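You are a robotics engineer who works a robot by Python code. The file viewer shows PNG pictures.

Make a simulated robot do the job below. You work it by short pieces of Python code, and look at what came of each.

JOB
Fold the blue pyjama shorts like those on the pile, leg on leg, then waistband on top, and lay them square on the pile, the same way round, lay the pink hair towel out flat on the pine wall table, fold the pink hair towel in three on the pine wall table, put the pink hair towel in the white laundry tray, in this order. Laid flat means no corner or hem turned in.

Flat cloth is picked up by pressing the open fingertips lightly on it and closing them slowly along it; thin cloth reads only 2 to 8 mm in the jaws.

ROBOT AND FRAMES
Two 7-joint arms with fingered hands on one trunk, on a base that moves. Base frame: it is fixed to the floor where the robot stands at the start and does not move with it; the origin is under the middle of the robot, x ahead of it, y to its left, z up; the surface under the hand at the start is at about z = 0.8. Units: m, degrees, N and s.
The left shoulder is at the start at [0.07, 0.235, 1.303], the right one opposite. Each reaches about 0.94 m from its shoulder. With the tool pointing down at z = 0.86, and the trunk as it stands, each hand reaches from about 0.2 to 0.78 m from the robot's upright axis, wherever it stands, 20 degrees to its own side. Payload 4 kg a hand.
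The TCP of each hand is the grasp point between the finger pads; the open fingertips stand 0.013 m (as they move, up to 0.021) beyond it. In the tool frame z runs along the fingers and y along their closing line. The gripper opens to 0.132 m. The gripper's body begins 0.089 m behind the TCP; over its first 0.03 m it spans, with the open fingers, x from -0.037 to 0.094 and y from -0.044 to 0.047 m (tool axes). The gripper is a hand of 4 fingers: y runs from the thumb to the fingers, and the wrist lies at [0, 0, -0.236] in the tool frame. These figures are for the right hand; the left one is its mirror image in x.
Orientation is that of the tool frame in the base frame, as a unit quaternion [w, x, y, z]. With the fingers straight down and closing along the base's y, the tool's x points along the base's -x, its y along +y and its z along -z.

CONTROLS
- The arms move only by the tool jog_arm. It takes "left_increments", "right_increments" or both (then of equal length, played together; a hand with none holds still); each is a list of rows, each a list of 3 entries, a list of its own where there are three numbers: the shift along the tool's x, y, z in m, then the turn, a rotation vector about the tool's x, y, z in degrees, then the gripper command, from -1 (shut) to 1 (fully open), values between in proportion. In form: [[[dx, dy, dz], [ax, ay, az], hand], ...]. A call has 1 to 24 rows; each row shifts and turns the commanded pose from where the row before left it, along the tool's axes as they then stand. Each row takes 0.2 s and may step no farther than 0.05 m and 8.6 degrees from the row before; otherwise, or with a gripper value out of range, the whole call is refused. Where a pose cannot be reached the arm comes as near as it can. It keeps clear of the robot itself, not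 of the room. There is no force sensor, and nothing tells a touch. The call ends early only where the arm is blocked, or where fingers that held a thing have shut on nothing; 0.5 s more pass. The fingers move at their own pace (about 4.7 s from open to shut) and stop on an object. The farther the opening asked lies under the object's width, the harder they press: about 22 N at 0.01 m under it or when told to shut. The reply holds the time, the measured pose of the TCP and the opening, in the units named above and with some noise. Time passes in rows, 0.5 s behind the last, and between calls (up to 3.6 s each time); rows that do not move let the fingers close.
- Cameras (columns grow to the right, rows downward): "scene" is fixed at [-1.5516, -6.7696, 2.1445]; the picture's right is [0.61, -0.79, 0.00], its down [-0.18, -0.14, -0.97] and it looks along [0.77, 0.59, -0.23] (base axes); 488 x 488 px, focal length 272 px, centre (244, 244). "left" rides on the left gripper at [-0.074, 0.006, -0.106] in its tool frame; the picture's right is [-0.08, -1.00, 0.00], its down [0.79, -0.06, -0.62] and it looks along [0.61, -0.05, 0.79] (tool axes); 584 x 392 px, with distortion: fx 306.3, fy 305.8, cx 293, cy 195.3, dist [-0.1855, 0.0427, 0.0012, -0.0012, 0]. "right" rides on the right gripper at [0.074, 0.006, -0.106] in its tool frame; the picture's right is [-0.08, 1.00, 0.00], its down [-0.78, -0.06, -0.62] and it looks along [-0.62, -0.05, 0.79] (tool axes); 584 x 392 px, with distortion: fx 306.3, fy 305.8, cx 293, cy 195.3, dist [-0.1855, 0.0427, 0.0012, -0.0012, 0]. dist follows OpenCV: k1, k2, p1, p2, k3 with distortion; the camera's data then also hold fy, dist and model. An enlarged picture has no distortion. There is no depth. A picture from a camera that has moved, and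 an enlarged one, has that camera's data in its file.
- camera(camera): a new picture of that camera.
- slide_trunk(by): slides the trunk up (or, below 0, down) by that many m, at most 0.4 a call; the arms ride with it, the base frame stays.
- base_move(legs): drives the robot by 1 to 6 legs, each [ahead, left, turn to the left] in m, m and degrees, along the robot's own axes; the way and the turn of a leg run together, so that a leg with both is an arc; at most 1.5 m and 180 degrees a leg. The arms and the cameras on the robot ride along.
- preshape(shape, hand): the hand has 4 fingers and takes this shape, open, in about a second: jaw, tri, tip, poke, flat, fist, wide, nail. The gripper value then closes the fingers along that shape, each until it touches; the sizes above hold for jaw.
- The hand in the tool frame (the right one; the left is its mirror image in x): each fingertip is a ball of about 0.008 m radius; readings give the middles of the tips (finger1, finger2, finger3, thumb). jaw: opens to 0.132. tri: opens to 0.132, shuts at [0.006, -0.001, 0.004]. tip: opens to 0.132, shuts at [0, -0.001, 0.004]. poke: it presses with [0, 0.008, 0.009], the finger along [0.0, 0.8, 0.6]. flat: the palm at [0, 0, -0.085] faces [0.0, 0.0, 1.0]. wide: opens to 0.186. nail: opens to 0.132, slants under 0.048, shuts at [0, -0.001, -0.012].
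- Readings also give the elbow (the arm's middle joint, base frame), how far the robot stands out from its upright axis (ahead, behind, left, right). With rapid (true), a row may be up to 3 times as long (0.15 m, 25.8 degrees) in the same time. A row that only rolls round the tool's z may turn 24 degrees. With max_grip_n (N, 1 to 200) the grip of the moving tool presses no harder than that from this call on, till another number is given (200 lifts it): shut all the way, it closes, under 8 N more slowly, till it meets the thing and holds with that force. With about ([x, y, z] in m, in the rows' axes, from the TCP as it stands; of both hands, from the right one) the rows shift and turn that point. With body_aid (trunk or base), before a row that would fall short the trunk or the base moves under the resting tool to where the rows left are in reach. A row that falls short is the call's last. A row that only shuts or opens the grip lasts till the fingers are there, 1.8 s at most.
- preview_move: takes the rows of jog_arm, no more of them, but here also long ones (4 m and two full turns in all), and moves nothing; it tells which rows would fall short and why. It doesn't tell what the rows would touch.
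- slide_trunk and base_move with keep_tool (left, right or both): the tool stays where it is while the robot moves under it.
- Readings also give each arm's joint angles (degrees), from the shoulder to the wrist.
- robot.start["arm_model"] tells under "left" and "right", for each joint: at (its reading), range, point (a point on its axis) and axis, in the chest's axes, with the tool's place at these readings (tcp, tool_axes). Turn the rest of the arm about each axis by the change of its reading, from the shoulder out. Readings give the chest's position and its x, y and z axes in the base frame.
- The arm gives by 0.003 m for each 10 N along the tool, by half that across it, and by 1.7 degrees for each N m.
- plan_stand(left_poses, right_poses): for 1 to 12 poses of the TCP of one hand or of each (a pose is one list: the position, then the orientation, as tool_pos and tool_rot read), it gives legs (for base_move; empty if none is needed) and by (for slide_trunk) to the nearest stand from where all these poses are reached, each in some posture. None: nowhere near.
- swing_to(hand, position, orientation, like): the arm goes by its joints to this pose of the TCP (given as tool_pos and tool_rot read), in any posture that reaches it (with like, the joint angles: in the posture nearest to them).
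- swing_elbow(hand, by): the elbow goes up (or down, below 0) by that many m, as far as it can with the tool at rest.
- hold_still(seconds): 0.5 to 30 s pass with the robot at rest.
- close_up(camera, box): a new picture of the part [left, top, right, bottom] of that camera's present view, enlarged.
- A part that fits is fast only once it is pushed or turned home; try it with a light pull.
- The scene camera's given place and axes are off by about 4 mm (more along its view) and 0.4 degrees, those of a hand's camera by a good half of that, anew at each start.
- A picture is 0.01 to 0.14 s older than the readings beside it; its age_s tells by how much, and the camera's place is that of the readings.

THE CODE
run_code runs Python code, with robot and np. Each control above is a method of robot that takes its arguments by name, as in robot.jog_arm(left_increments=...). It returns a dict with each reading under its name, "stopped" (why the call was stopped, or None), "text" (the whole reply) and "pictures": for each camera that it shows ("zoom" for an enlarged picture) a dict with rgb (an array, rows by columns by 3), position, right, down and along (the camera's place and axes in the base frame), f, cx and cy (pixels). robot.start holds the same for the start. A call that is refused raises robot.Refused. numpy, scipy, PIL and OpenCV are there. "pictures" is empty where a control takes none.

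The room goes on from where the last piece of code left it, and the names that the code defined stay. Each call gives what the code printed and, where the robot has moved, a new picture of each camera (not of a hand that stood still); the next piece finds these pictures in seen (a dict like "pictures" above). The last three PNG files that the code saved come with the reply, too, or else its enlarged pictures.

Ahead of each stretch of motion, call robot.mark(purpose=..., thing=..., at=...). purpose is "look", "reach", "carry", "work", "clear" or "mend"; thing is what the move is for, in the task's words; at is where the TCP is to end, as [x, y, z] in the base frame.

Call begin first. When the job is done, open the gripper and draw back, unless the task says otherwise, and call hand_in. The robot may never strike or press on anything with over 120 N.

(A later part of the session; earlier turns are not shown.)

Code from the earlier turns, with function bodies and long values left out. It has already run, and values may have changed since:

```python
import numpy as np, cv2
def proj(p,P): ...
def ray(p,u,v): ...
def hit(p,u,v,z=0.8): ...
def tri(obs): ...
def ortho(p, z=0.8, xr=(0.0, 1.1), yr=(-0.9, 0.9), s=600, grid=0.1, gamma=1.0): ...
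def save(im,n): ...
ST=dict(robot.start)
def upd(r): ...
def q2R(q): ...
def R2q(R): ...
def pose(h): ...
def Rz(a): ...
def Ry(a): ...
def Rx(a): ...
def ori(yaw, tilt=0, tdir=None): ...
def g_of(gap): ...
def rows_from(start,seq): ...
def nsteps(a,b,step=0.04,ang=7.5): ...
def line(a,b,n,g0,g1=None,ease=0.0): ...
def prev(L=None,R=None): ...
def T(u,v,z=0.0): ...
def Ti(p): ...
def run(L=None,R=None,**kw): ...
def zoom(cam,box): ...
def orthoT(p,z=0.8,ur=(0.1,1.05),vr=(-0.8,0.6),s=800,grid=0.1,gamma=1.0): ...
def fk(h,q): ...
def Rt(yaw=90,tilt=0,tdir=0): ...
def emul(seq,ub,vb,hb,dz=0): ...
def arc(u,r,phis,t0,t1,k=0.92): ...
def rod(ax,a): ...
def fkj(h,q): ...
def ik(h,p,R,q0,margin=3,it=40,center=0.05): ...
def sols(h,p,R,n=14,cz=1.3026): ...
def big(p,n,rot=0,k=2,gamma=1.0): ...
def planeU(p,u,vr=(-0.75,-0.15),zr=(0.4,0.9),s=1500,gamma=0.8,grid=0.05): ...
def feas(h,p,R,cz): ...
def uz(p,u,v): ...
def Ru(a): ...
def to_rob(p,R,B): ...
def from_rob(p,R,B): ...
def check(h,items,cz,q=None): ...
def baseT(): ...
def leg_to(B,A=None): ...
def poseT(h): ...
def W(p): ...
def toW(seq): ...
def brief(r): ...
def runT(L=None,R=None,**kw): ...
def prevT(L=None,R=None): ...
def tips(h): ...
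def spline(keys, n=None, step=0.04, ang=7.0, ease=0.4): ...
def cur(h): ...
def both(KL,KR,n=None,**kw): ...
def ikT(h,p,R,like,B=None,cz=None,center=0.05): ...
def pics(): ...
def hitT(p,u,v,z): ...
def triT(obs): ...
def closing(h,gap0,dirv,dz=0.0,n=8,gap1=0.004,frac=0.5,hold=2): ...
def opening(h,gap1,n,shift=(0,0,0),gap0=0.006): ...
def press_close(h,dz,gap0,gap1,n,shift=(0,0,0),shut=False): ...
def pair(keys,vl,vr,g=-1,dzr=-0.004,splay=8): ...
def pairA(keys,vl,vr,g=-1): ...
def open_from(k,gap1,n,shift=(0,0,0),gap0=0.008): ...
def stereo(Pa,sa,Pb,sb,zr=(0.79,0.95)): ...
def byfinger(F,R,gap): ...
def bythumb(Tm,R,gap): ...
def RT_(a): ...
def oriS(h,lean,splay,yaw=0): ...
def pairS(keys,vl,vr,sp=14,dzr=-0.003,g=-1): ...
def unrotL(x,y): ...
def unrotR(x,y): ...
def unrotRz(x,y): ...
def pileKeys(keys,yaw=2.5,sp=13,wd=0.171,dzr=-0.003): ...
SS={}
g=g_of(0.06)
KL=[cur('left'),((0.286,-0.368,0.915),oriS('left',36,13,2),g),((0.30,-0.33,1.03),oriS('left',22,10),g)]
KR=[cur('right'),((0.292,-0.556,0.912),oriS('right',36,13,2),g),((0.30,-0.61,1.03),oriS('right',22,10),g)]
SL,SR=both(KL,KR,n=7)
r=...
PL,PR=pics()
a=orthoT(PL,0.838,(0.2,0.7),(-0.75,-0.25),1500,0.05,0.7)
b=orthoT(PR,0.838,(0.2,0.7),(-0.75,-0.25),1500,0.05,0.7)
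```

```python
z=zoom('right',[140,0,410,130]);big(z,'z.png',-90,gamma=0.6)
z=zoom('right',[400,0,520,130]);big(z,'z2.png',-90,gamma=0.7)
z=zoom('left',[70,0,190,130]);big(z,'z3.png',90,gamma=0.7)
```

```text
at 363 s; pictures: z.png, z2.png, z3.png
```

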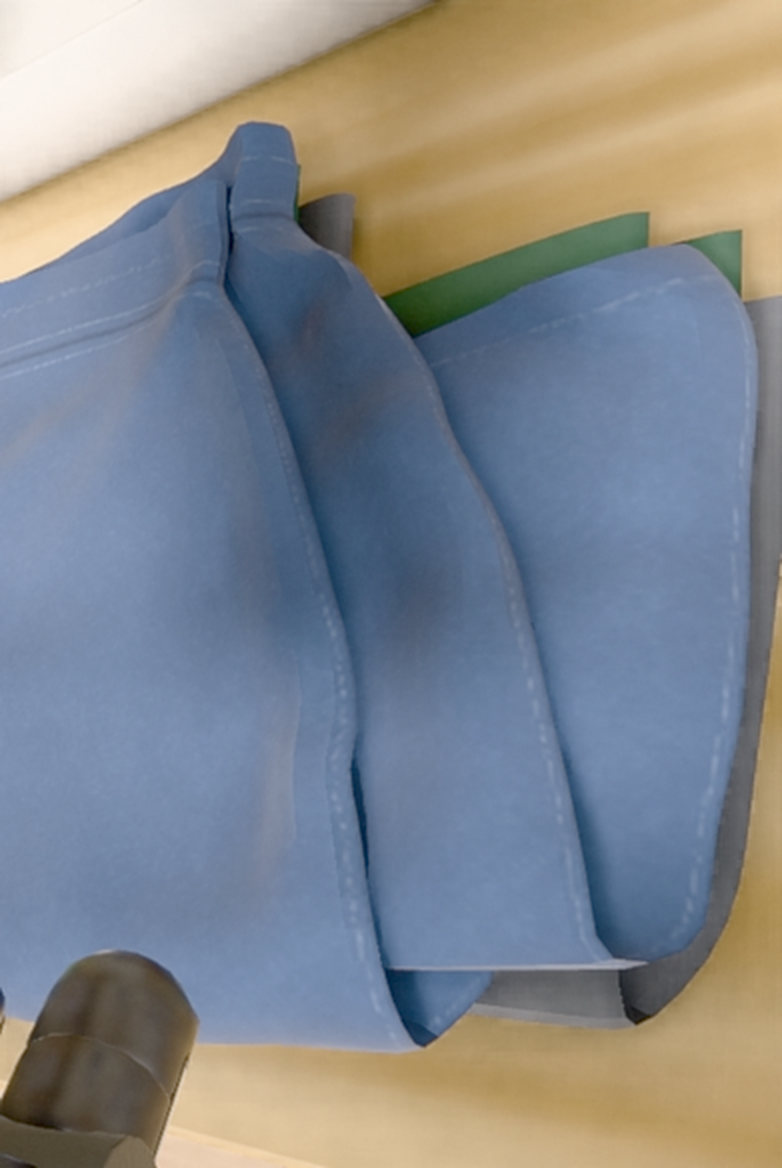

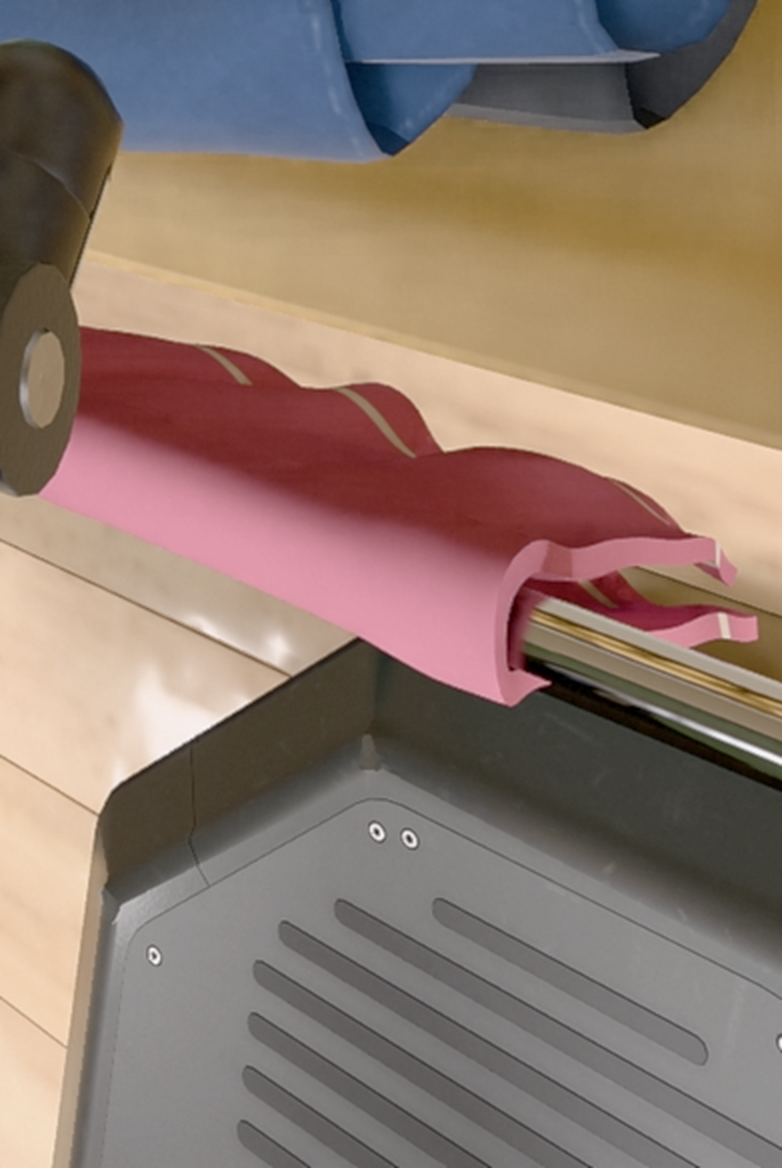

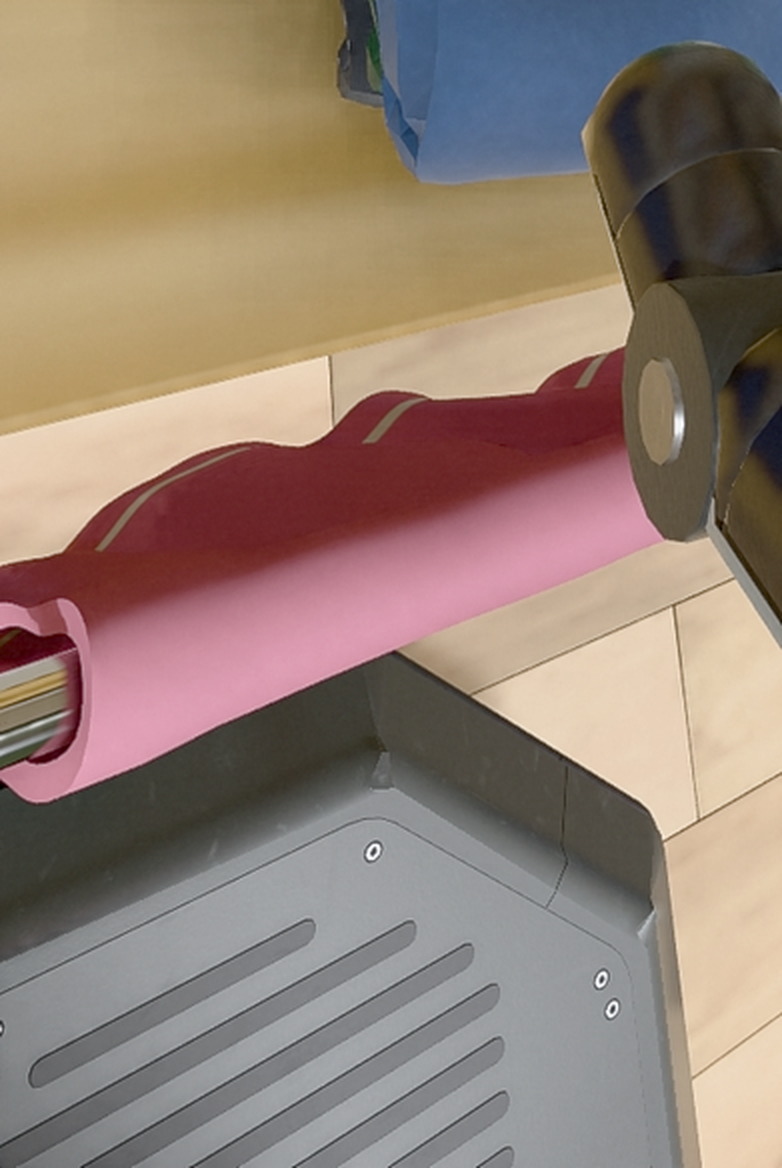

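```python
zr=zoom('right',[400,0,520,130]);zl=zoom('left',[70,0,190,130])
def rayT(p,u,v): return Ti(p['position']),Ti(ray(p,u,v))
def onplane(p,px,ax,val):
    o,d=rayT(p,*px);return np.round(o+d*(val-o[ax])/d[ax],3)
print(zr['rgb'].shape)
ur=lambda x,y:(y/2,(782-x)/2)
print('top of right edge',onplane(zr,ur(505,620),2,0.75),onplane(zr,ur(515,560),2,0.745),onplane(zr,ur(510,700),2,0.735))
for v in(-0.595,-0.60,-0.605,-0.61):
    print(v,'front',onplane(zr,ur(757,630),1,v),'back',onplane(zr,ur(735,575),1,v))
# stereo of back flap's hem bumps
ul=lambda x,y:((1168-y)/2,x/2)
for a,b in [((375,392),(222,347)),((600,350),(368,383))]:
    print(triT([(zl,*ul(*a)),(zr,*ur(*b))]))
```

```text
(391, 584, 3)
top of right edge [ 0.206 -0.583  0.75 ] [ 0.217 -0.583  0.745] [ 0.189 -0.58   0.735]
-0.595 front [ 0.203 -0.595  0.6  ] back [ 0.217 -0.595  0.623]
-0.6 front [ 0.206 -0.6    0.625] back [ 0.219 -0.6    0.646]
-0.605 front [ 0.209 -0.605  0.649] back [ 0.221 -0.605  0.669]
-0.61 front [ 0.212 -0.61   0.673] back [ 0.223 -0.61   0.693]
(array([ 0.2378, -0.4391,  0.5958]), [array([-5.3,  0.6]), array([-4.7, -0.6])])
(array([ 0.2369, -0.5013,  0.6242]), [array([ 1.2, -0.1]), array([1.4, 0.1])])
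at 363 s; pictures: 560_zoom.png, 561_zoom.png
```

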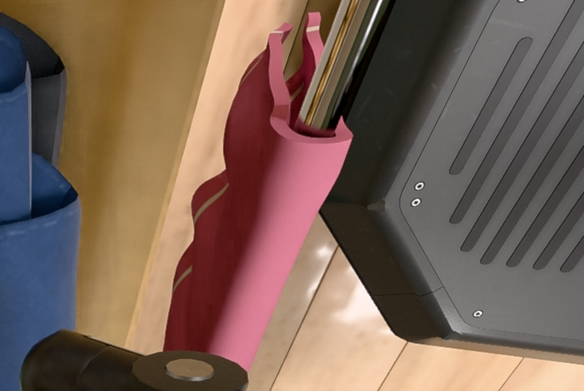

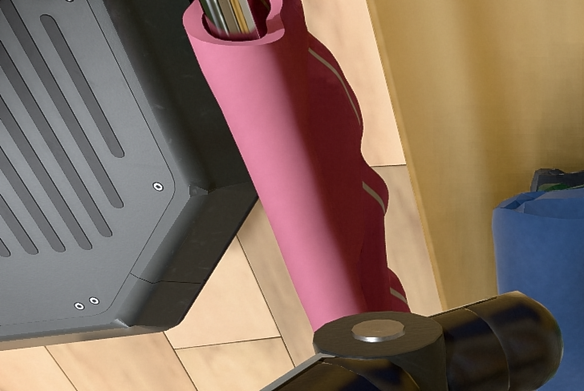

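```python
q0=np.radians(ST['left_joint angles'])
def track(h,keys,B,cz,q,verbose=True,step=0.03,ang=6):
    S=spline(keys,step=step,ang=ang,ease=0);worst=0;out=[]
    for p,R,g in S:
        pr,Rr=to_rob(p,R,B)
        q,e,P=ik(h,pr-[0.004,0,cz],Rr,q,it=25,margin=3);worst=max(worst,e)
    Pt=np.array([from_rob(x+[0.004,0,cz],np.eye(3),B)[0] for x in P])
    if verbose: print('  worst %.3f'%worst,np.round(np.degrees(q)),'elb',np.round(Pt[3],2),'j5',np.round(Pt[4],2),'wr',np.round(Pt[5],2))
    return q,worst
for bu in(-0.38,-0.48):
  for cz in(0.75,0.9):
    for lean,sp in[(110,25),(130,25),(130,45),(150,45),(160,65)]:
        B=(bu,-0.445,0)
        k0=((bu+0.473,-0.31,cz-0.233),oriS('left',22,10),0)
        k1=((0.12,-0.27,0.48),oriS('left',90,sp),0)
        k2=((0.20,-0.32,0.50),oriS('left',lean,sp),0)
        print(bu,cz,lean,sp,end='')
        track('left',[k0,k1,k2],B,cz,q0)
print(np.round(oriS('left',130,25),2))
```

```text
-0.38 0.75 110 25  worst 0.025 [  -9.   24.  -20.  112.    5.   13. -169.] elb [-0.33 -0.08  0.43] j5 [-0.07 -0.19  0.42] wr [-0.   -0.22  0.43]
-0.38 0.75 130 25  worst 0.026 [   1.   27.  -34.   95.   22.   40. -169.] elb [-0.28 -0.07  0.43] j5 [-0.04 -0.2   0.36] wr [ 0.04 -0.22  0.36]
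-0.38 0.75 130 45  worst 0.013 [   7.   38.  -33.   94.    4.   43. -169.] elb [-0.25 -0.01  0.47] j5 [ 0.   -0.12  0.4 ] wr [ 0.07 -0.15  0.39]
-0.38 0.75 150 45  worst 0.013 [  19.   35.  -48.   78.   25.   63. -168.] elb [-0.19 -0.03  0.48] j5 [ 0.04 -0.14  0.36] wr [ 0.12 -0.15  0.36]
-0.38 0.75 160 65  worst 0.003 [  41.   44.  -76.   72.   36.   67. -165.] elb [-0.13  0.01  0.55] j5 [ 0.09 -0.09  0.4 ] wr [ 0.17 -0.11  0.41]
-0.38 0.9 110 25  worst 0.000 [  29.   33.  -97.   73.   73.   12. -130.] elb [-0.16 -0.04  0.63] j5 [-0.07 -0.2   0.41] wr [-0.   -0.22  0.43]
-0.38 0.9 130 25  worst 0.000 [  19.    8.  -56.   33.   78.   60. -119.] elb [-0.18 -0.19  0.58] j5 [-0.03 -0.26  0.35] wr [ 0.04 -0.22  0.36]
-0.38 0.9 130 45  worst 0.000 [  25.   21.  -75.   40.   72.   58. -120.] elb [-0.16 -0.11  0.6 ] j5 [-0.   -0.16  0.37] wr [ 0.07 -0.15  0.39]
-0.38 0.9 150 45  worst 0.000 [  29.    7.  -39.   17.   36.  102. -159.] elb [-0.12 -0.19  0.61] j5 [ 0.05 -0.18  0.38] wr [ 0.12 -0.15  0.36]
-0.38 0.9 160 65  worst 0.000 [  36.   14.  -59.   18.   36.  102. -166.] elb [-0.1  -0.15  0.63] j5 [ 0.09 -0.13  0.42] wr [ 0.17 -0.11  0.41]
-0.48 0.75 110 25  worst 0.006 [   7.   20.  -21.   95.    1.   14. -166.] elb [-0.34 -0.1   0.43] j5 [-0.07 -0.19  0.42] wr [-0.   -0.22  0.43]
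-0.48 0.75 130 25  worst 0.000 [  42.   28.  -91.   63.   74.   19. -127.] elb [-0.2  -0.07  0.51] j5 [-0.03 -0.21  0.33] wr [ 0.04 -0.22  0.36]
-0.48 0.75 130 45  worst 0.000 [  48.   36.  -92.   63.   62.   35. -124.] elb [-0.19 -0.03  0.55] j5 [ 0.   -0.13  0.37] wr [ 0.07 -0.15  0.39]
-0.48 0.75 150 45  worst 0.000 [  40.   13.  -56.   29.   64.   78. -126.] elb [-0.17 -0.16  0.5 ] j5 [ 0.05 -0.19  0.33] wr [ 0.12 -0.15  0.36]
-0.48 0.75 160 65  worst 0.000 [  49.   19.  -65.   26.   48.   89. -143.] elb [-0.15 -0.13  0.54] j5 [ 0.09 -0.12  0.39] wr [ 0.17 -0.11  0.41]
-0.48 0.9 110 25  worst 0.000 [  37.   23.  -97.   49.   69.   11. -115.] elb [-0.21 -0.1   0.63] j5 [-0.07 -0.2   0.41] wr [-0.   -0.22  0.43]
-0.48 0.9 130 25  worst 0.000 [  31.    0.  -30.   15.   30.   81. -155.] elb [-0.21 -0.22  0.62] j5 [-0.03 -0.25  0.4 ] wr [ 0.04 -0.22  0.36]
-0.48 0.9 130 45  worst 0.000 [  36.    9.  -48.   17.   23.   82. -154.] elb [-0.19 -0.18  0.63] j5 [ 0.   -0.17  0.43] wr [ 0.07 -0.15  0.39]
-0.48 0.9 150 45  worst 0.062 [  32.   11.  -46.   25.   20.   90. -169.] elb [-0.21 -0.17  0.62] j5 [-0.01 -0.18  0.42] wr [ 0.06 -0.17  0.39]
-0.48 0.9 160 65  worst 0.075 [  39.   17.  -65.   25.   27.   91. -169.] elb [-0.19 -0.13  0.64] j5 [ 0.02 -0.13  0.45] wr [ 0.1  -0.13  0.43]
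[[-0.32  0.64  0.69]
 [-0.91  0.   -0.42]
 [-0.27 -0.77  0.58]]
at 363 s; pictures: none, as the robot has not moved
```

```python
a=orthoT(PL,0.0,(-1.4,0.4),(-1.4,0.6),380,0.2,0.8);b=orthoT(PR,0.0,(-1.4,0.4),(-1.4,0.6),380,0.2,0.8)
save(np.hstack([a,b]),'o.png')
p0=robot.start['pictures']
a=orthoT(p0['left'],0.0,(-1.4,0.4),(-1.4,0.6),380,0.2,0.8);b=orthoT(p0['right'],0.0,(-1.4,0.4),(-1.4,0.6),380,0.2,0.8)
save(np.hstack([a,b]),'o2.png')
```

```text
at 363 s; pictures: o.png, o2.png
```

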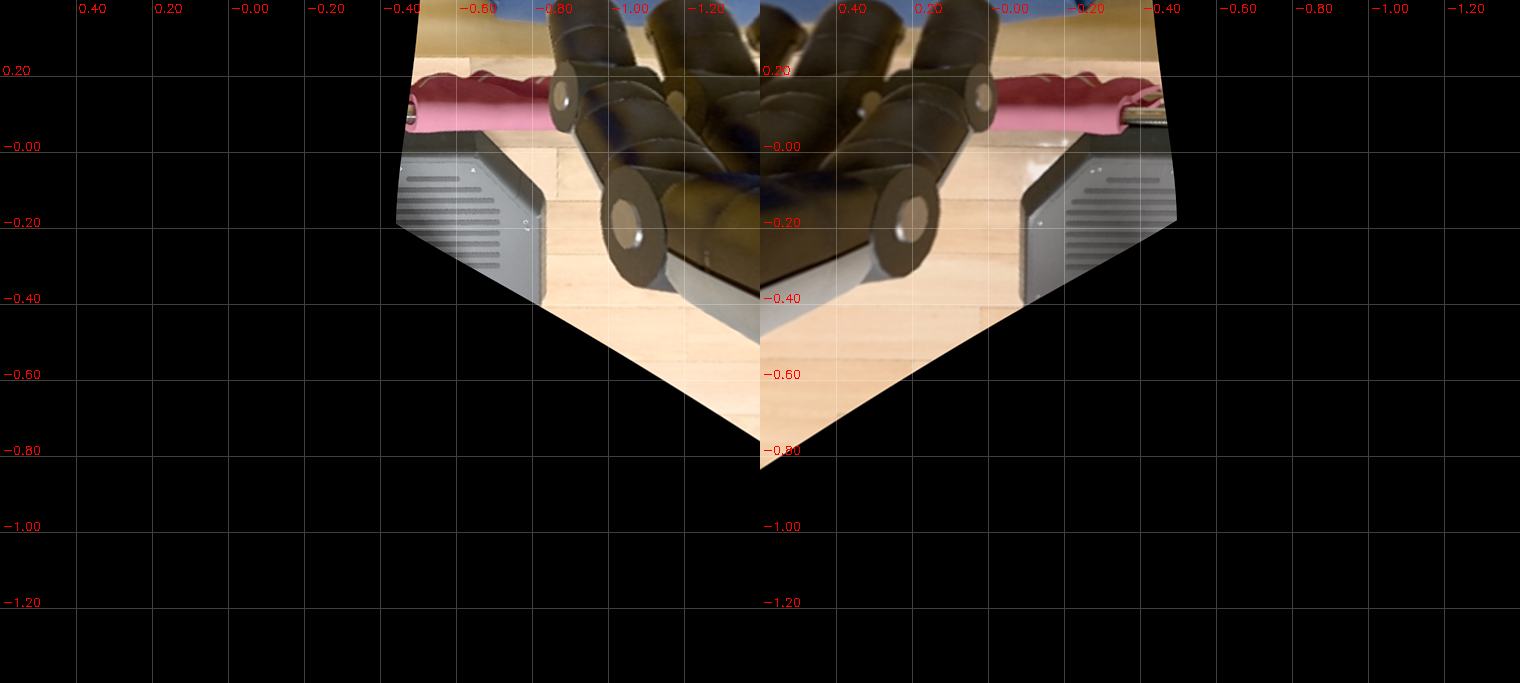

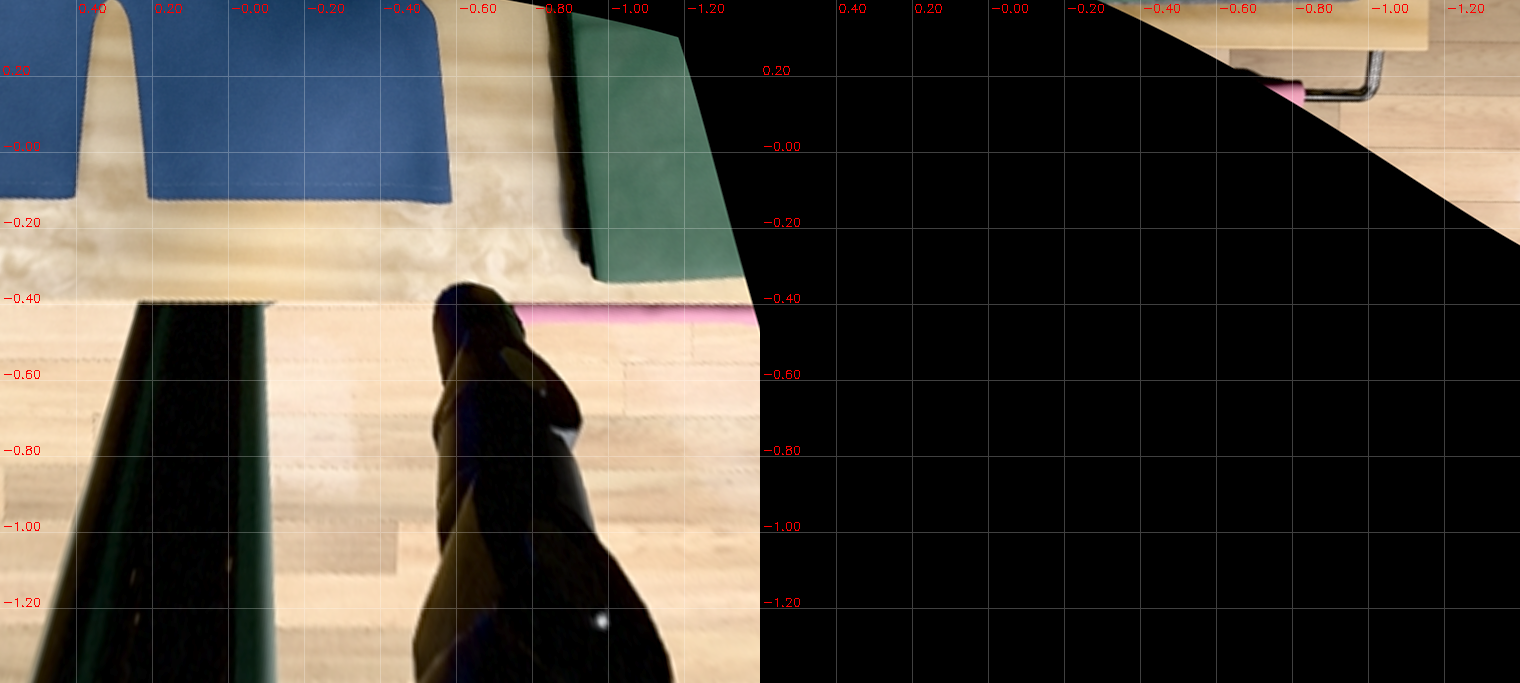

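```python
robot.mark(purpose='reach',thing='pink hair towel',at=W((0.13,-0.445,0.49)))
r=upd(robot.base_move(legs=[leg_to((-0.42,-0.445,0))]));print(r['stopped'],baseT())
r=upd(robot.slide_trunk(by=-0.39));print(r['stopped'],ST['chest position'],poseT('left')[0],poseT('right')[0])
g=g_of(0.05)
KL=[cur('left'),((0.085,-0.27,0.55),oriS('left',65,24),g),((0.135,-0.265,0.485),oriS('left',112,38),g)]
KR=[cur('right'),((0.085,-0.62,0.55),oriS('right',65,24),g),((0.135,-0.625,0.485),oriS('right',112,38),g)]
SL,SR=both(KL,KR)
print(len(SL))
r=prevT(SL,SR)
if 'every row' in r['text']:
    r=runT(SL,SR)
PL,PR=pics()
big(PR,'r.png',-90,gamma=0.7);big(PL,'l.png',90,gamma=0.7)
```

```text
None [-0.42391871 -0.44780467  0.2       ]
None [-0.2224, -0.5698, 0.8736] [ 0.04901408 -0.30820316  0.6408    ] [ 0.04927222 -0.5873244   0.641     ]
15
every row is in reach
left fingertips at the last pose, as now bent (base frame): [[0.249, -0.17, 0.457], [0.243, -0.191, 0.451], [0.238, -0.213, 0.446], [0.215, -0.202, 0.523]]
right fingertips at the last pose, as now bent (base frame): [[0.394, -0.532, 0.456], [0.375, -0.52, 0.45], [0.357, -0.507, 0.445], [0.348, -0.532, 0.522]]
t 374.3 stopped None
  left uvz [ 0.1343 -0.2652  0.4848] z-axis [ 0.732 -0.615  0.294] y-axis [ 0.372 -0.002 -0.928] gap 0.0503 q [33.5, 44.9, -101.6, 75.2, 71.8, 24.2, -122.3] elb [-0.21  0.01  0.65]
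  right uvz [ 0.1347 -0.6251  0.4848] z-axis [0.727 0.619 0.296] y-axis [ 0.378 -0.001 -0.926] gap 0.0498 q [34.2, 44.6, -102.7, 74.7, 72.5, 24.0, -121.9] elb [-0.21 -0.9   0.65]
  base [-0.424 -0.448  0.2  ] chest z 0.8722
at 374 s; pictures: scene, right, left, r.png, l.png
```

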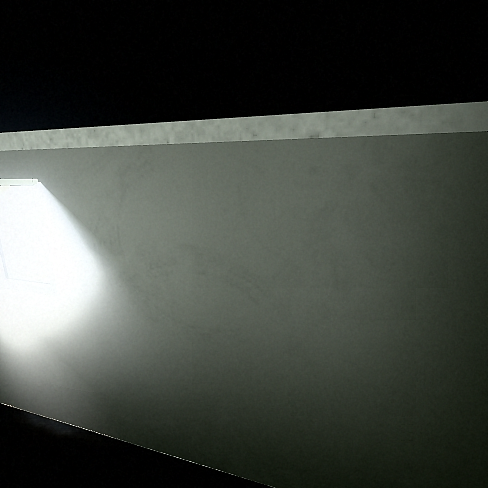

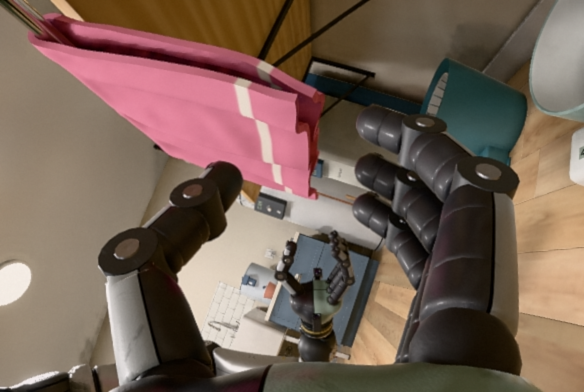

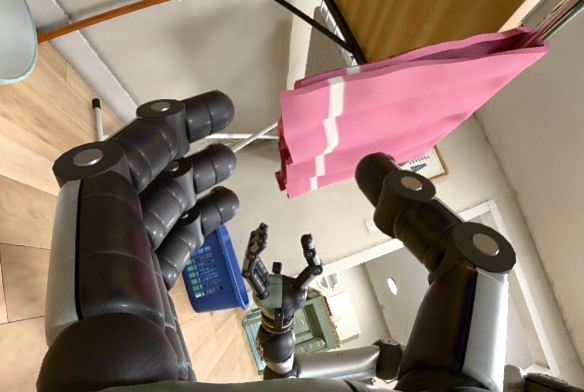

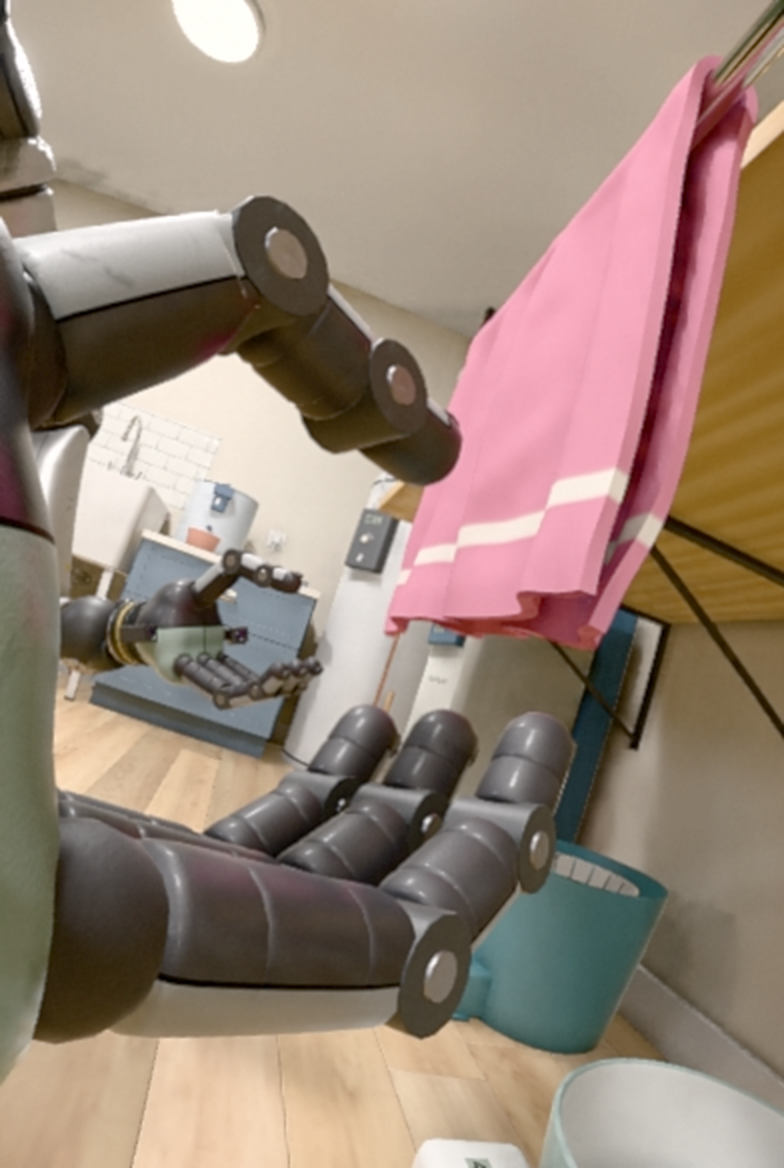

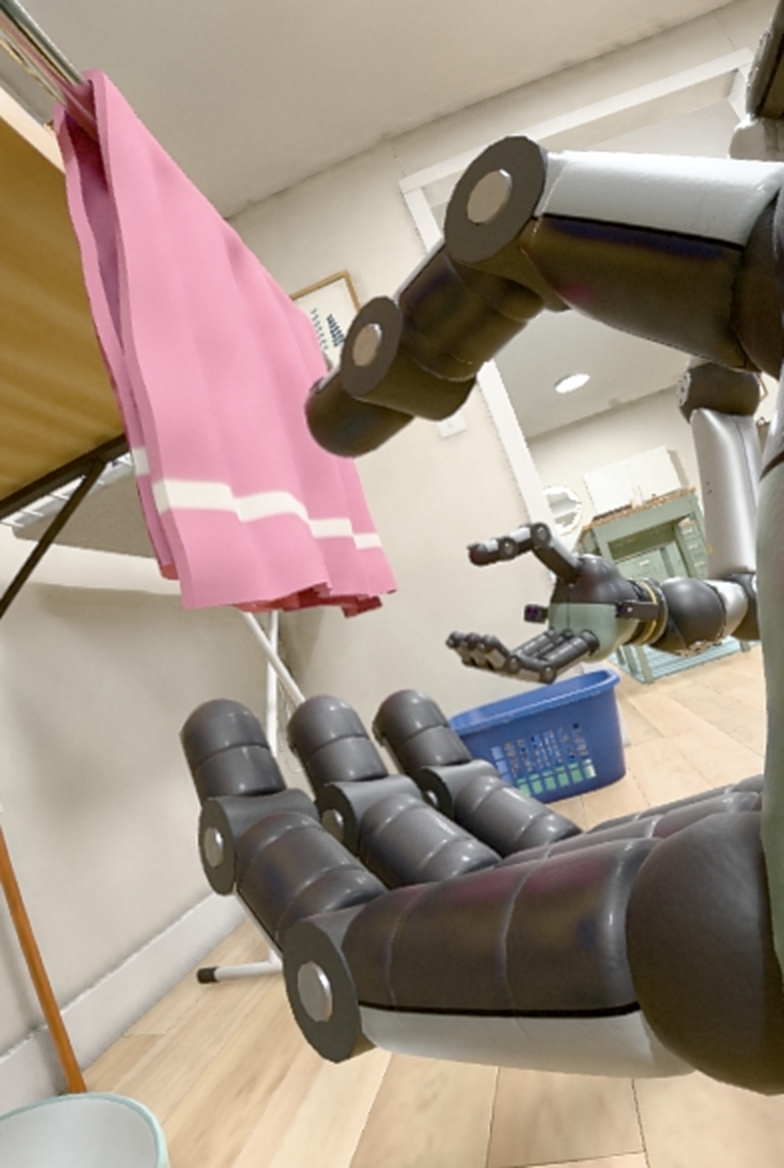

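```python
zr=zoom('right',[210,50,360,210]);zl=zoom('left',[240,50,390,210])
big(zr,'z.png',-90,gamma=0.8);big(zl,'z2.png',90,gamma=0.8)
print(zr['rgb'].shape,zl['rgb'].shape)
```

```text
(391, 584, 3) (391, 584, 3)
at 374 s; pictures: z.png, z2.png
```

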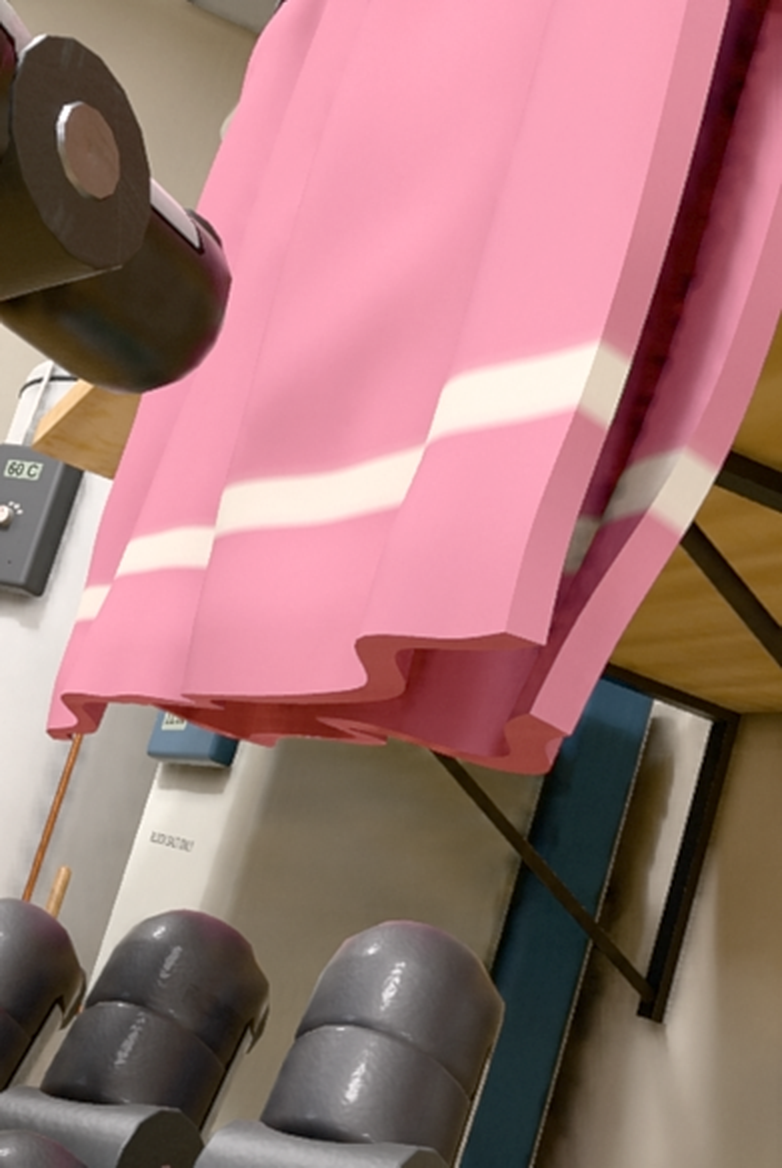

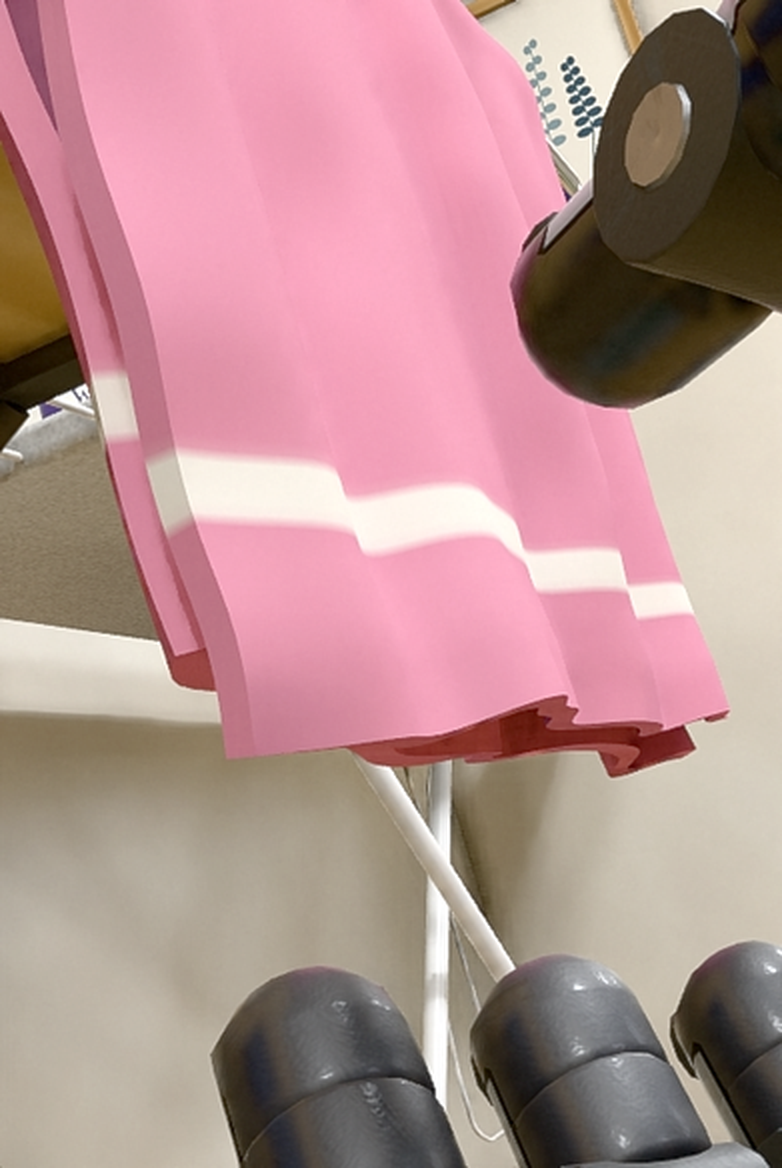

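```python
for nm,a,b in [('front right',(729,712),(507,633)),('front left',(250,755),(47,732)),('back right',(695,750),(530,715)),('bump1',(662,725),(358,642)),('bump2',(568,697),(183,697)),
               ('stripe R top',(682,585),(600,343)),('stripe R bot',(692,613),(578,408)),('stripe L top',(177,452),(83,590)),('stripe L bot',(197,520),(75,620)),('back bump',(612,775),(555,770))]:
    print(nm,triT([(zl,*ul(*a)),(zr,*ur(*b))]))
print('cams',Ti(zl['position']),Ti(zr['position']))
for v in(-0.30,-0.31,-0.32,-0.33): print(v,'back left',onplane(zl,ul(172,660),1,v),onplane(zl,ul(92,375),1,v),'front',onplane(zl,ul(226,757),1,v),onplane(zl,ul(148,460),1,v))
for v in(-0.57,-0.58,-0.59): print(v,'back right stripe',onplane(zr,ur(687,450),1,v),'front stripe back face',onplane(zr,ur(632,365),1,v))
print('top L',[onplane(PL,unrotL(95,70),2,z) for z in(0.73,0.745)],'top R',[onplane(PR,unrotR(710,57),2,z) for z in(0.73,0.745)])
```

```text
front right (array([ 0.1929, -0.5782,  0.5138]), [array([-9.1, -1.2]), array([-21.5,   3.3])])
front left (array([ 0.1981, -0.3063,  0.4964]), [array([-18.3,  -0.4]), array([-7.4,  0.1])])
back right (array([ 0.2047, -0.5707,  0.5054]), [array([-8.2, -0.2]), array([-18.3,   1. ])])
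bump1 (array([ 0.199 , -0.5219,  0.5132]), [array([-3.2, -0.4]), array([-5.2,  0.7])])
bump2 (array([ 0.1968, -0.4335,  0.5092]), [array([-16.9,  -1.8]), array([-15.9,   1.9])])
stripe R top (array([ 0.1954, -0.574 ,  0.5579]), [array([-8.4, -3.7]), array([-19. ,   8.4])])
stripe R bot (array([ 0.1949, -0.5742,  0.5479]), [array([-8.8, -3.4]), array([-19.8,   7.7])])
stripe L top (array([ 0.1955, -0.3046,  0.5408]), [array([-7.1, -2.5]), array([-2.9,  1.1])])
stripe L bot (array([ 0.1959, -0.3053,  0.531 ]), [array([-8.5, -2.4]), array([-3.5,  1. ])])
back bump (array([ 0.2256, -0.5469,  0.5036]), [array([-9.1,  0.3]), array([-17.3,  -0. ])])
cams [ 0.1007084  -0.14314964  0.4653    ] [ 0.10260478 -0.74789528  0.4665    ]
-0.3 back left [ 0.2   -0.3    0.515] [ 0.201 -0.3    0.555] front [ 0.196 -0.3    0.5  ] [ 0.196 -0.3    0.541]
-0.31 back left [ 0.206 -0.31   0.518] [ 0.207 -0.31   0.56 ] front [ 0.202 -0.31   0.503] [ 0.202 -0.31   0.546]
-0.32 back left [ 0.213 -0.32   0.521] [ 0.213 -0.32   0.566] front [ 0.208 -0.32   0.505] [ 0.208 -0.32   0.55 ]
-0.33 back left [ 0.219 -0.33   0.524] [ 0.22  -0.33   0.572] front [ 0.215 -0.33   0.507] [ 0.214 -0.33   0.555]
-0.57 back right stripe [ 0.22  -0.57   0.546] front stripe back face [ 0.208 -0.57   0.555]
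-0.58 back right stripe [ 0.213 -0.58   0.541] front stripe back face [ 0.202 -0.58   0.55 ]
-0.59 back right stripe [ 0.207 -0.59   0.537] front stripe back face [ 0.196 -0.59   0.545]
top L [array([ 0.187, -0.302,  0.73 ]), array([ 0.192, -0.311,  0.745])] top R [array([ 0.19 , -0.597,  0.73 ]), array([ 0.195, -0.588,  0.745])]
at 374 s; pictures: none, as the robot has not moved
```

```python
robot.mark(purpose='reach',thing='pink hair towel (front flap corners)',at=W((0.19,-0.445,0.50)))
RL=oriS('left',128,22);RR=oriS('right',128,22)
kl=byfinger((0.218,-0.326,0.478),RL,0.05);kr=byfinger((0.215,-0.556,0.478),RR,0.05)
print(kl[0],kr[0])
KL=[cur('left'),(kl[0]+[-0.02,0.022,-0.008],oriS('left',123,27),kl[2]),kl]
KR=[cur('right'),(kr[0]+[-0.02,-0.022,-0.008],oriS('right',123,27),kr[2]),kr]
SL,SR=both(KL,KR,n=7)
r=prevT(SL,SR)
if 'every row' in r['text']:
    r=runT(SL,SR)
print(tips('left'),tips('right'))
zr=zoom('right',[200,30,400,230]);zl=zoom('left',[190,30,390,230])
big(zr,'z.png',-90,gamma=0.8);big(zl,'z2.png',90,gamma=0.8)
```

```text
[ 0.19403002 -0.32412697  0.5011502 ] [ 0.19103002 -0.55787303  0.5011502 ]
every row is in reach
left fingertips at the last pose, as now bent (base frame): [[0.324, -0.198, 0.483], [0.325, -0.22, 0.478], [0.327, -0.242, 0.473], [0.286, -0.236, 0.531]]
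right fingertips at the last pose, as now bent (base frame): [[0.424, -0.453, 0.481], [0.409, -0.435, 0.476], [0.395, -0.418, 0.472], [0.37, -0.452, 0.53]]
t 376.4 stopped None
  left uvz [ 0.1951 -0.3242  0.5012] z-axis [ 0.729 -0.374  0.573] y-axis [ 0.618 -0.001 -0.787] gap 0.0503 q [20.7, 14.4, -63.3, 46.8, 70.6, 45.8, -128.6] elb [-0.22 -0.15  0.56]
  right uvz [ 0.1918 -0.5575  0.5001] z-axis [0.734 0.371 0.569] y-axis [ 0.611  0.003 -0.791] gap 0.0498 q [20.5, 14.1, -64.5, 47.7, 70.8, 44.4, -129.6] elb [-0.22 -0.74  0.56]
  base [-0.424 -0.448  0.2  ] chest z 0.8728
[[ 0.2264 -0.3048  0.4823]
 [ 0.2196 -0.326   0.4782]
 [ 0.2122 -0.3472  0.4738]
 [ 0.176  -0.326   0.5309]] [[ 0.2227 -0.5777  0.4819]
 [ 0.216  -0.5554  0.4762]
 [ 0.2096 -0.5337  0.4726]
 [ 0.1737 -0.5565  0.5296]]
at 376 s; pictures: scene, right, left, z.png, z2.png
```

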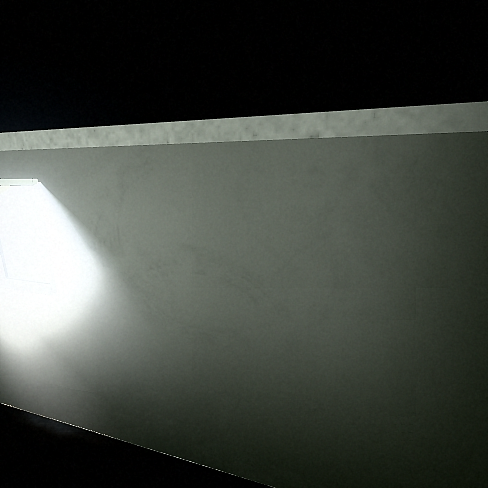

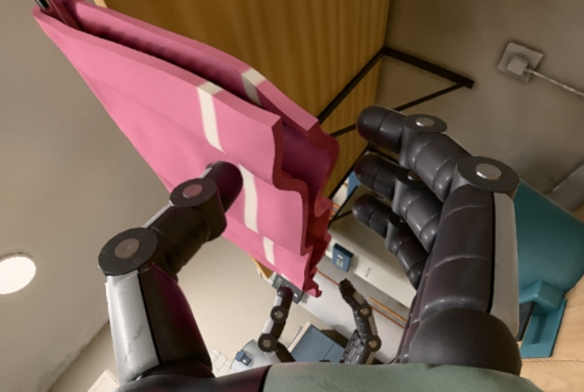

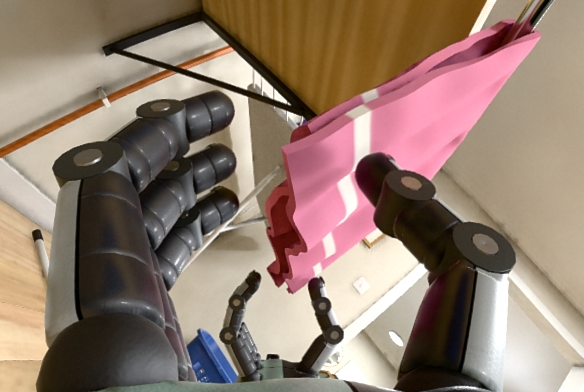

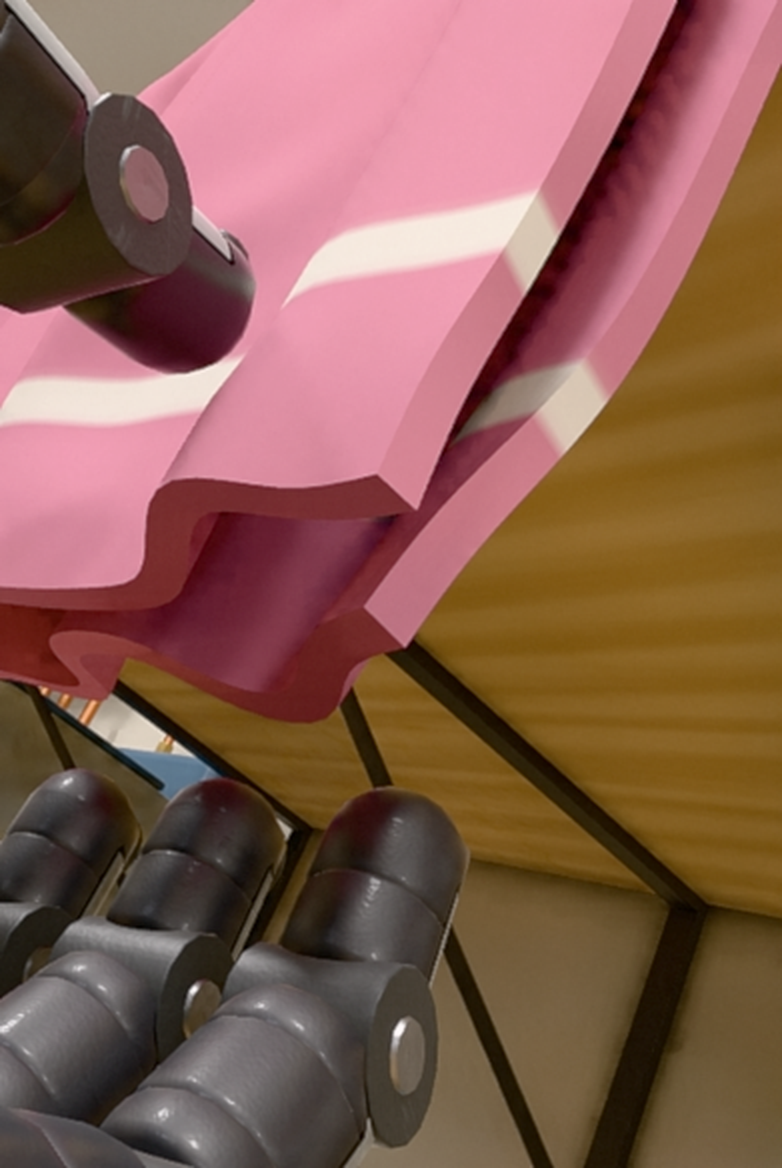

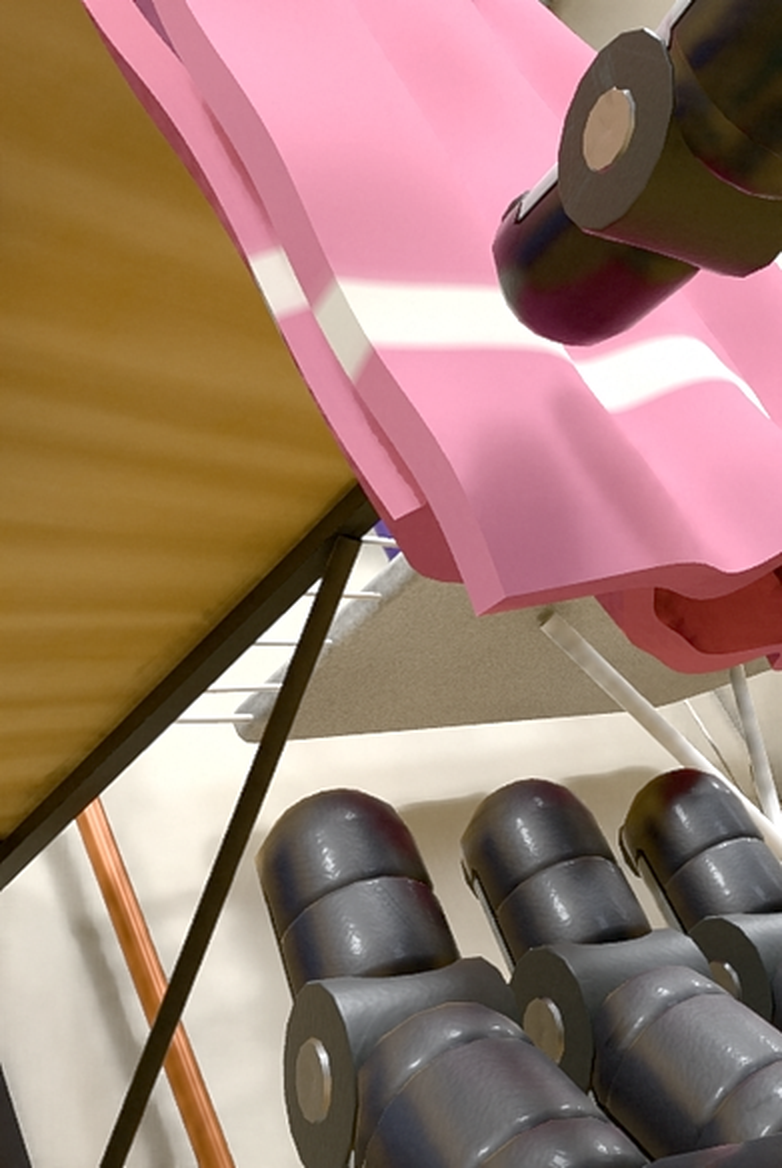

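```python
for nm,a,b in [('front left (front face)',(192,608),(502,598)),('front left (back face)',(183,609),(478,614)),('back left',(161,569),(393,521)),('stripe front top',(165,479),(338,281)),('stripe back top',(132,448),(250,258))]:
    print(nm,triT([(PL,*unrotL(*a)),(zl,*ul(*b))]))
for nm,a,b in [('front right (front face)',(582,590),(378,474)),('front right (back face)',(597,595),(418,511)),('back right (front face)',(589,623),(366,604)),('back right (back)',(603,632),(405,649)),('bump1',(519,594),(163,484)),('stripe top',(612,468),(536,192)),('back stripe',(648,513),(583,361))]:
    print(nm,triT([(PR,*unrotR(*a)),(zr,*ur(*b))]))
print('left hem',[onplane(zl,ul(*p),2,z) for p,z in [((600,580),0.499),((670,563),0.501),((730,572),0.503)]])
print('left back hem',[onplane(zl,ul(*p),2,0.513) for p in [(420,578),(600,605),(680,672)]])
print('right front hem(back face)',[onplane(zr,ur(*p),2,0.513) for p in [(418,511),(310,520),(210,515),(185,570),(150,607),(50,605)]])
print('right back hem(front face)',[onplane(zr,ur(*p),2,0.505) for p in [(366,604),(315,635),(290,685),(250,690),(150,645),(90,630),(52,640)]])
```

```text
front left (front face) (array([ 0.2035, -0.3188,  0.5035]), [array([0.3, 1. ]), array([-1.4, -2.6])])
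front left (back face) (array([ 0.208 , -0.3203,  0.5047]), [array([0.2, 0.7]), array([-1.1, -1.7])])
back left (array([ 0.2095, -0.3155,  0.519 ]), [array([0.2, 0.7]), array([-1.1, -1.8])])
stripe front top (array([ 0.1972, -0.3106,  0.5453]), [array([0.1, 0.4]), array([-0.5, -0.9])])
stripe back top (array([ 0.2097, -0.3149,  0.5635]), [array([0.1, 0.2]), array([-0.3, -0.6])])
front right (front face) (array([ 0.1915, -0.5866,  0.5068]), [array([-0.2,  0.3]), array([ 0.7, -0.8])])
front right (back face) (array([ 0.1974, -0.5862,  0.5071]), [array([ 0.1, -0.1]), array([-0.3,  0.3])])
back right (front face) (array([ 0.2016, -0.5793,  0.4995]), [array([ 0.3, -0.3]), array([-1. ,  0.9])])
back right (back) (array([ 0.207 , -0.5806,  0.498 ]), [array([ 0.7, -0.8]), array([-2.6,  2. ])])
bump1 (array([ 0.1838, -0.5603,  0.5041]), [array([ 0. , -0.1]), array([-0.2,  0.3])])
stripe top (array([ 0.1922, -0.5862,  0.5471]), [array([ 0.5, -1.1]), array([-2.2,  2.9])])
back stripe (array([ 0.2108, -0.5828,  0.5399]), [array([ 0.5, -0.8]), array([-1.8,  1.9])])
left hem [array([ 0.193, -0.323,  0.499]), array([ 0.19 , -0.337,  0.501]), array([ 0.192, -0.36 ,  0.503])]
left back hem [array([ 0.212, -0.32 ,  0.513]), array([ 0.214, -0.363,  0.513]), array([ 0.233, -0.418,  0.513])]
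right front hem(back face) [array([ 0.204, -0.578,  0.513]), array([ 0.203, -0.561,  0.513]), array([ 0.199, -0.544,  0.513]), array([ 0.209, -0.525,  0.513]), array([ 0.218, -0.503,  0.513]), array([ 0.215, -0.469,  0.513])]
right back hem(front face) [array([ 0.209, -0.569,  0.505]), array([ 0.215, -0.554,  0.505]), array([ 0.228, -0.535,  0.505]), array([ 0.23 , -0.523,  0.505]), array([ 0.217, -0.51 ,  0.505]), array([ 0.213, -0.497,  0.505]), array([ 0.216, -0.478,  0.505])]
at 376 s; pictures: none, as the robot has not moved
```

```python
robot.mark(purpose='reach',thing='pink hair towel (front flap, left corner)',at=W((0.165,-0.342,0.53)))
KL=[cur('left')]+[byfinger(F,RL,0.05) for F in [(0.223,-0.341,0.494),(0.214,-0.344,0.505),(0.198,-0.344,0.508),(0.182,-0.344,0.513)]]
SL,_=both(KL,None,n=9)
r=prevT(SL,None)
if 'every row' in r['text']:
    r=runT(SL,None)
print(tips('left'))
zr=zoom('right',[200,90,420,330]);zl=zoom('left',[170,30,390,230])
big(zr,'z.png',-90,gamma=0.8);big(zl,'z2.png',90,gamma=0.8)
```

```text
every row is in reach
left fingertips at the last pose, as now bent (base frame): [[0.297, -0.228, 0.517], [0.298, -0.251, 0.513], [0.3, -0.273, 0.508], [0.258, -0.266, 0.566]]
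t 379.0 stopped None
  left uvz [ 0.1584 -0.342   0.5367] z-axis [ 0.729 -0.376  0.572] y-axis [ 0.617  0.    -0.787] gap 0.0503 q [20.0, 24.7, -73.9, 68.6, 70.9, 33.9, -139.7] elb [-0.23 -0.09  0.57]
  right uvz [ 0.1918 -0.5575  0.5002] z-axis [0.735 0.371 0.567] y-axis [ 0.61   0.002 -0.792] gap 0.0498 q [20.6, 14.3, -64.7, 47.9, 70.7, 44.2, -129.7] elb [-0.22 -0.74  0.56]
  base [-0.424 -0.448  0.2  ] chest z 0.8728
[[ 0.1898 -0.3225  0.5178]
 [ 0.1829 -0.3438  0.5137]
 [ 0.1755 -0.3649  0.5093]
 [ 0.1394 -0.3438  0.5665]]
at 379 s; pictures: scene, left, z.png, z2.png
```

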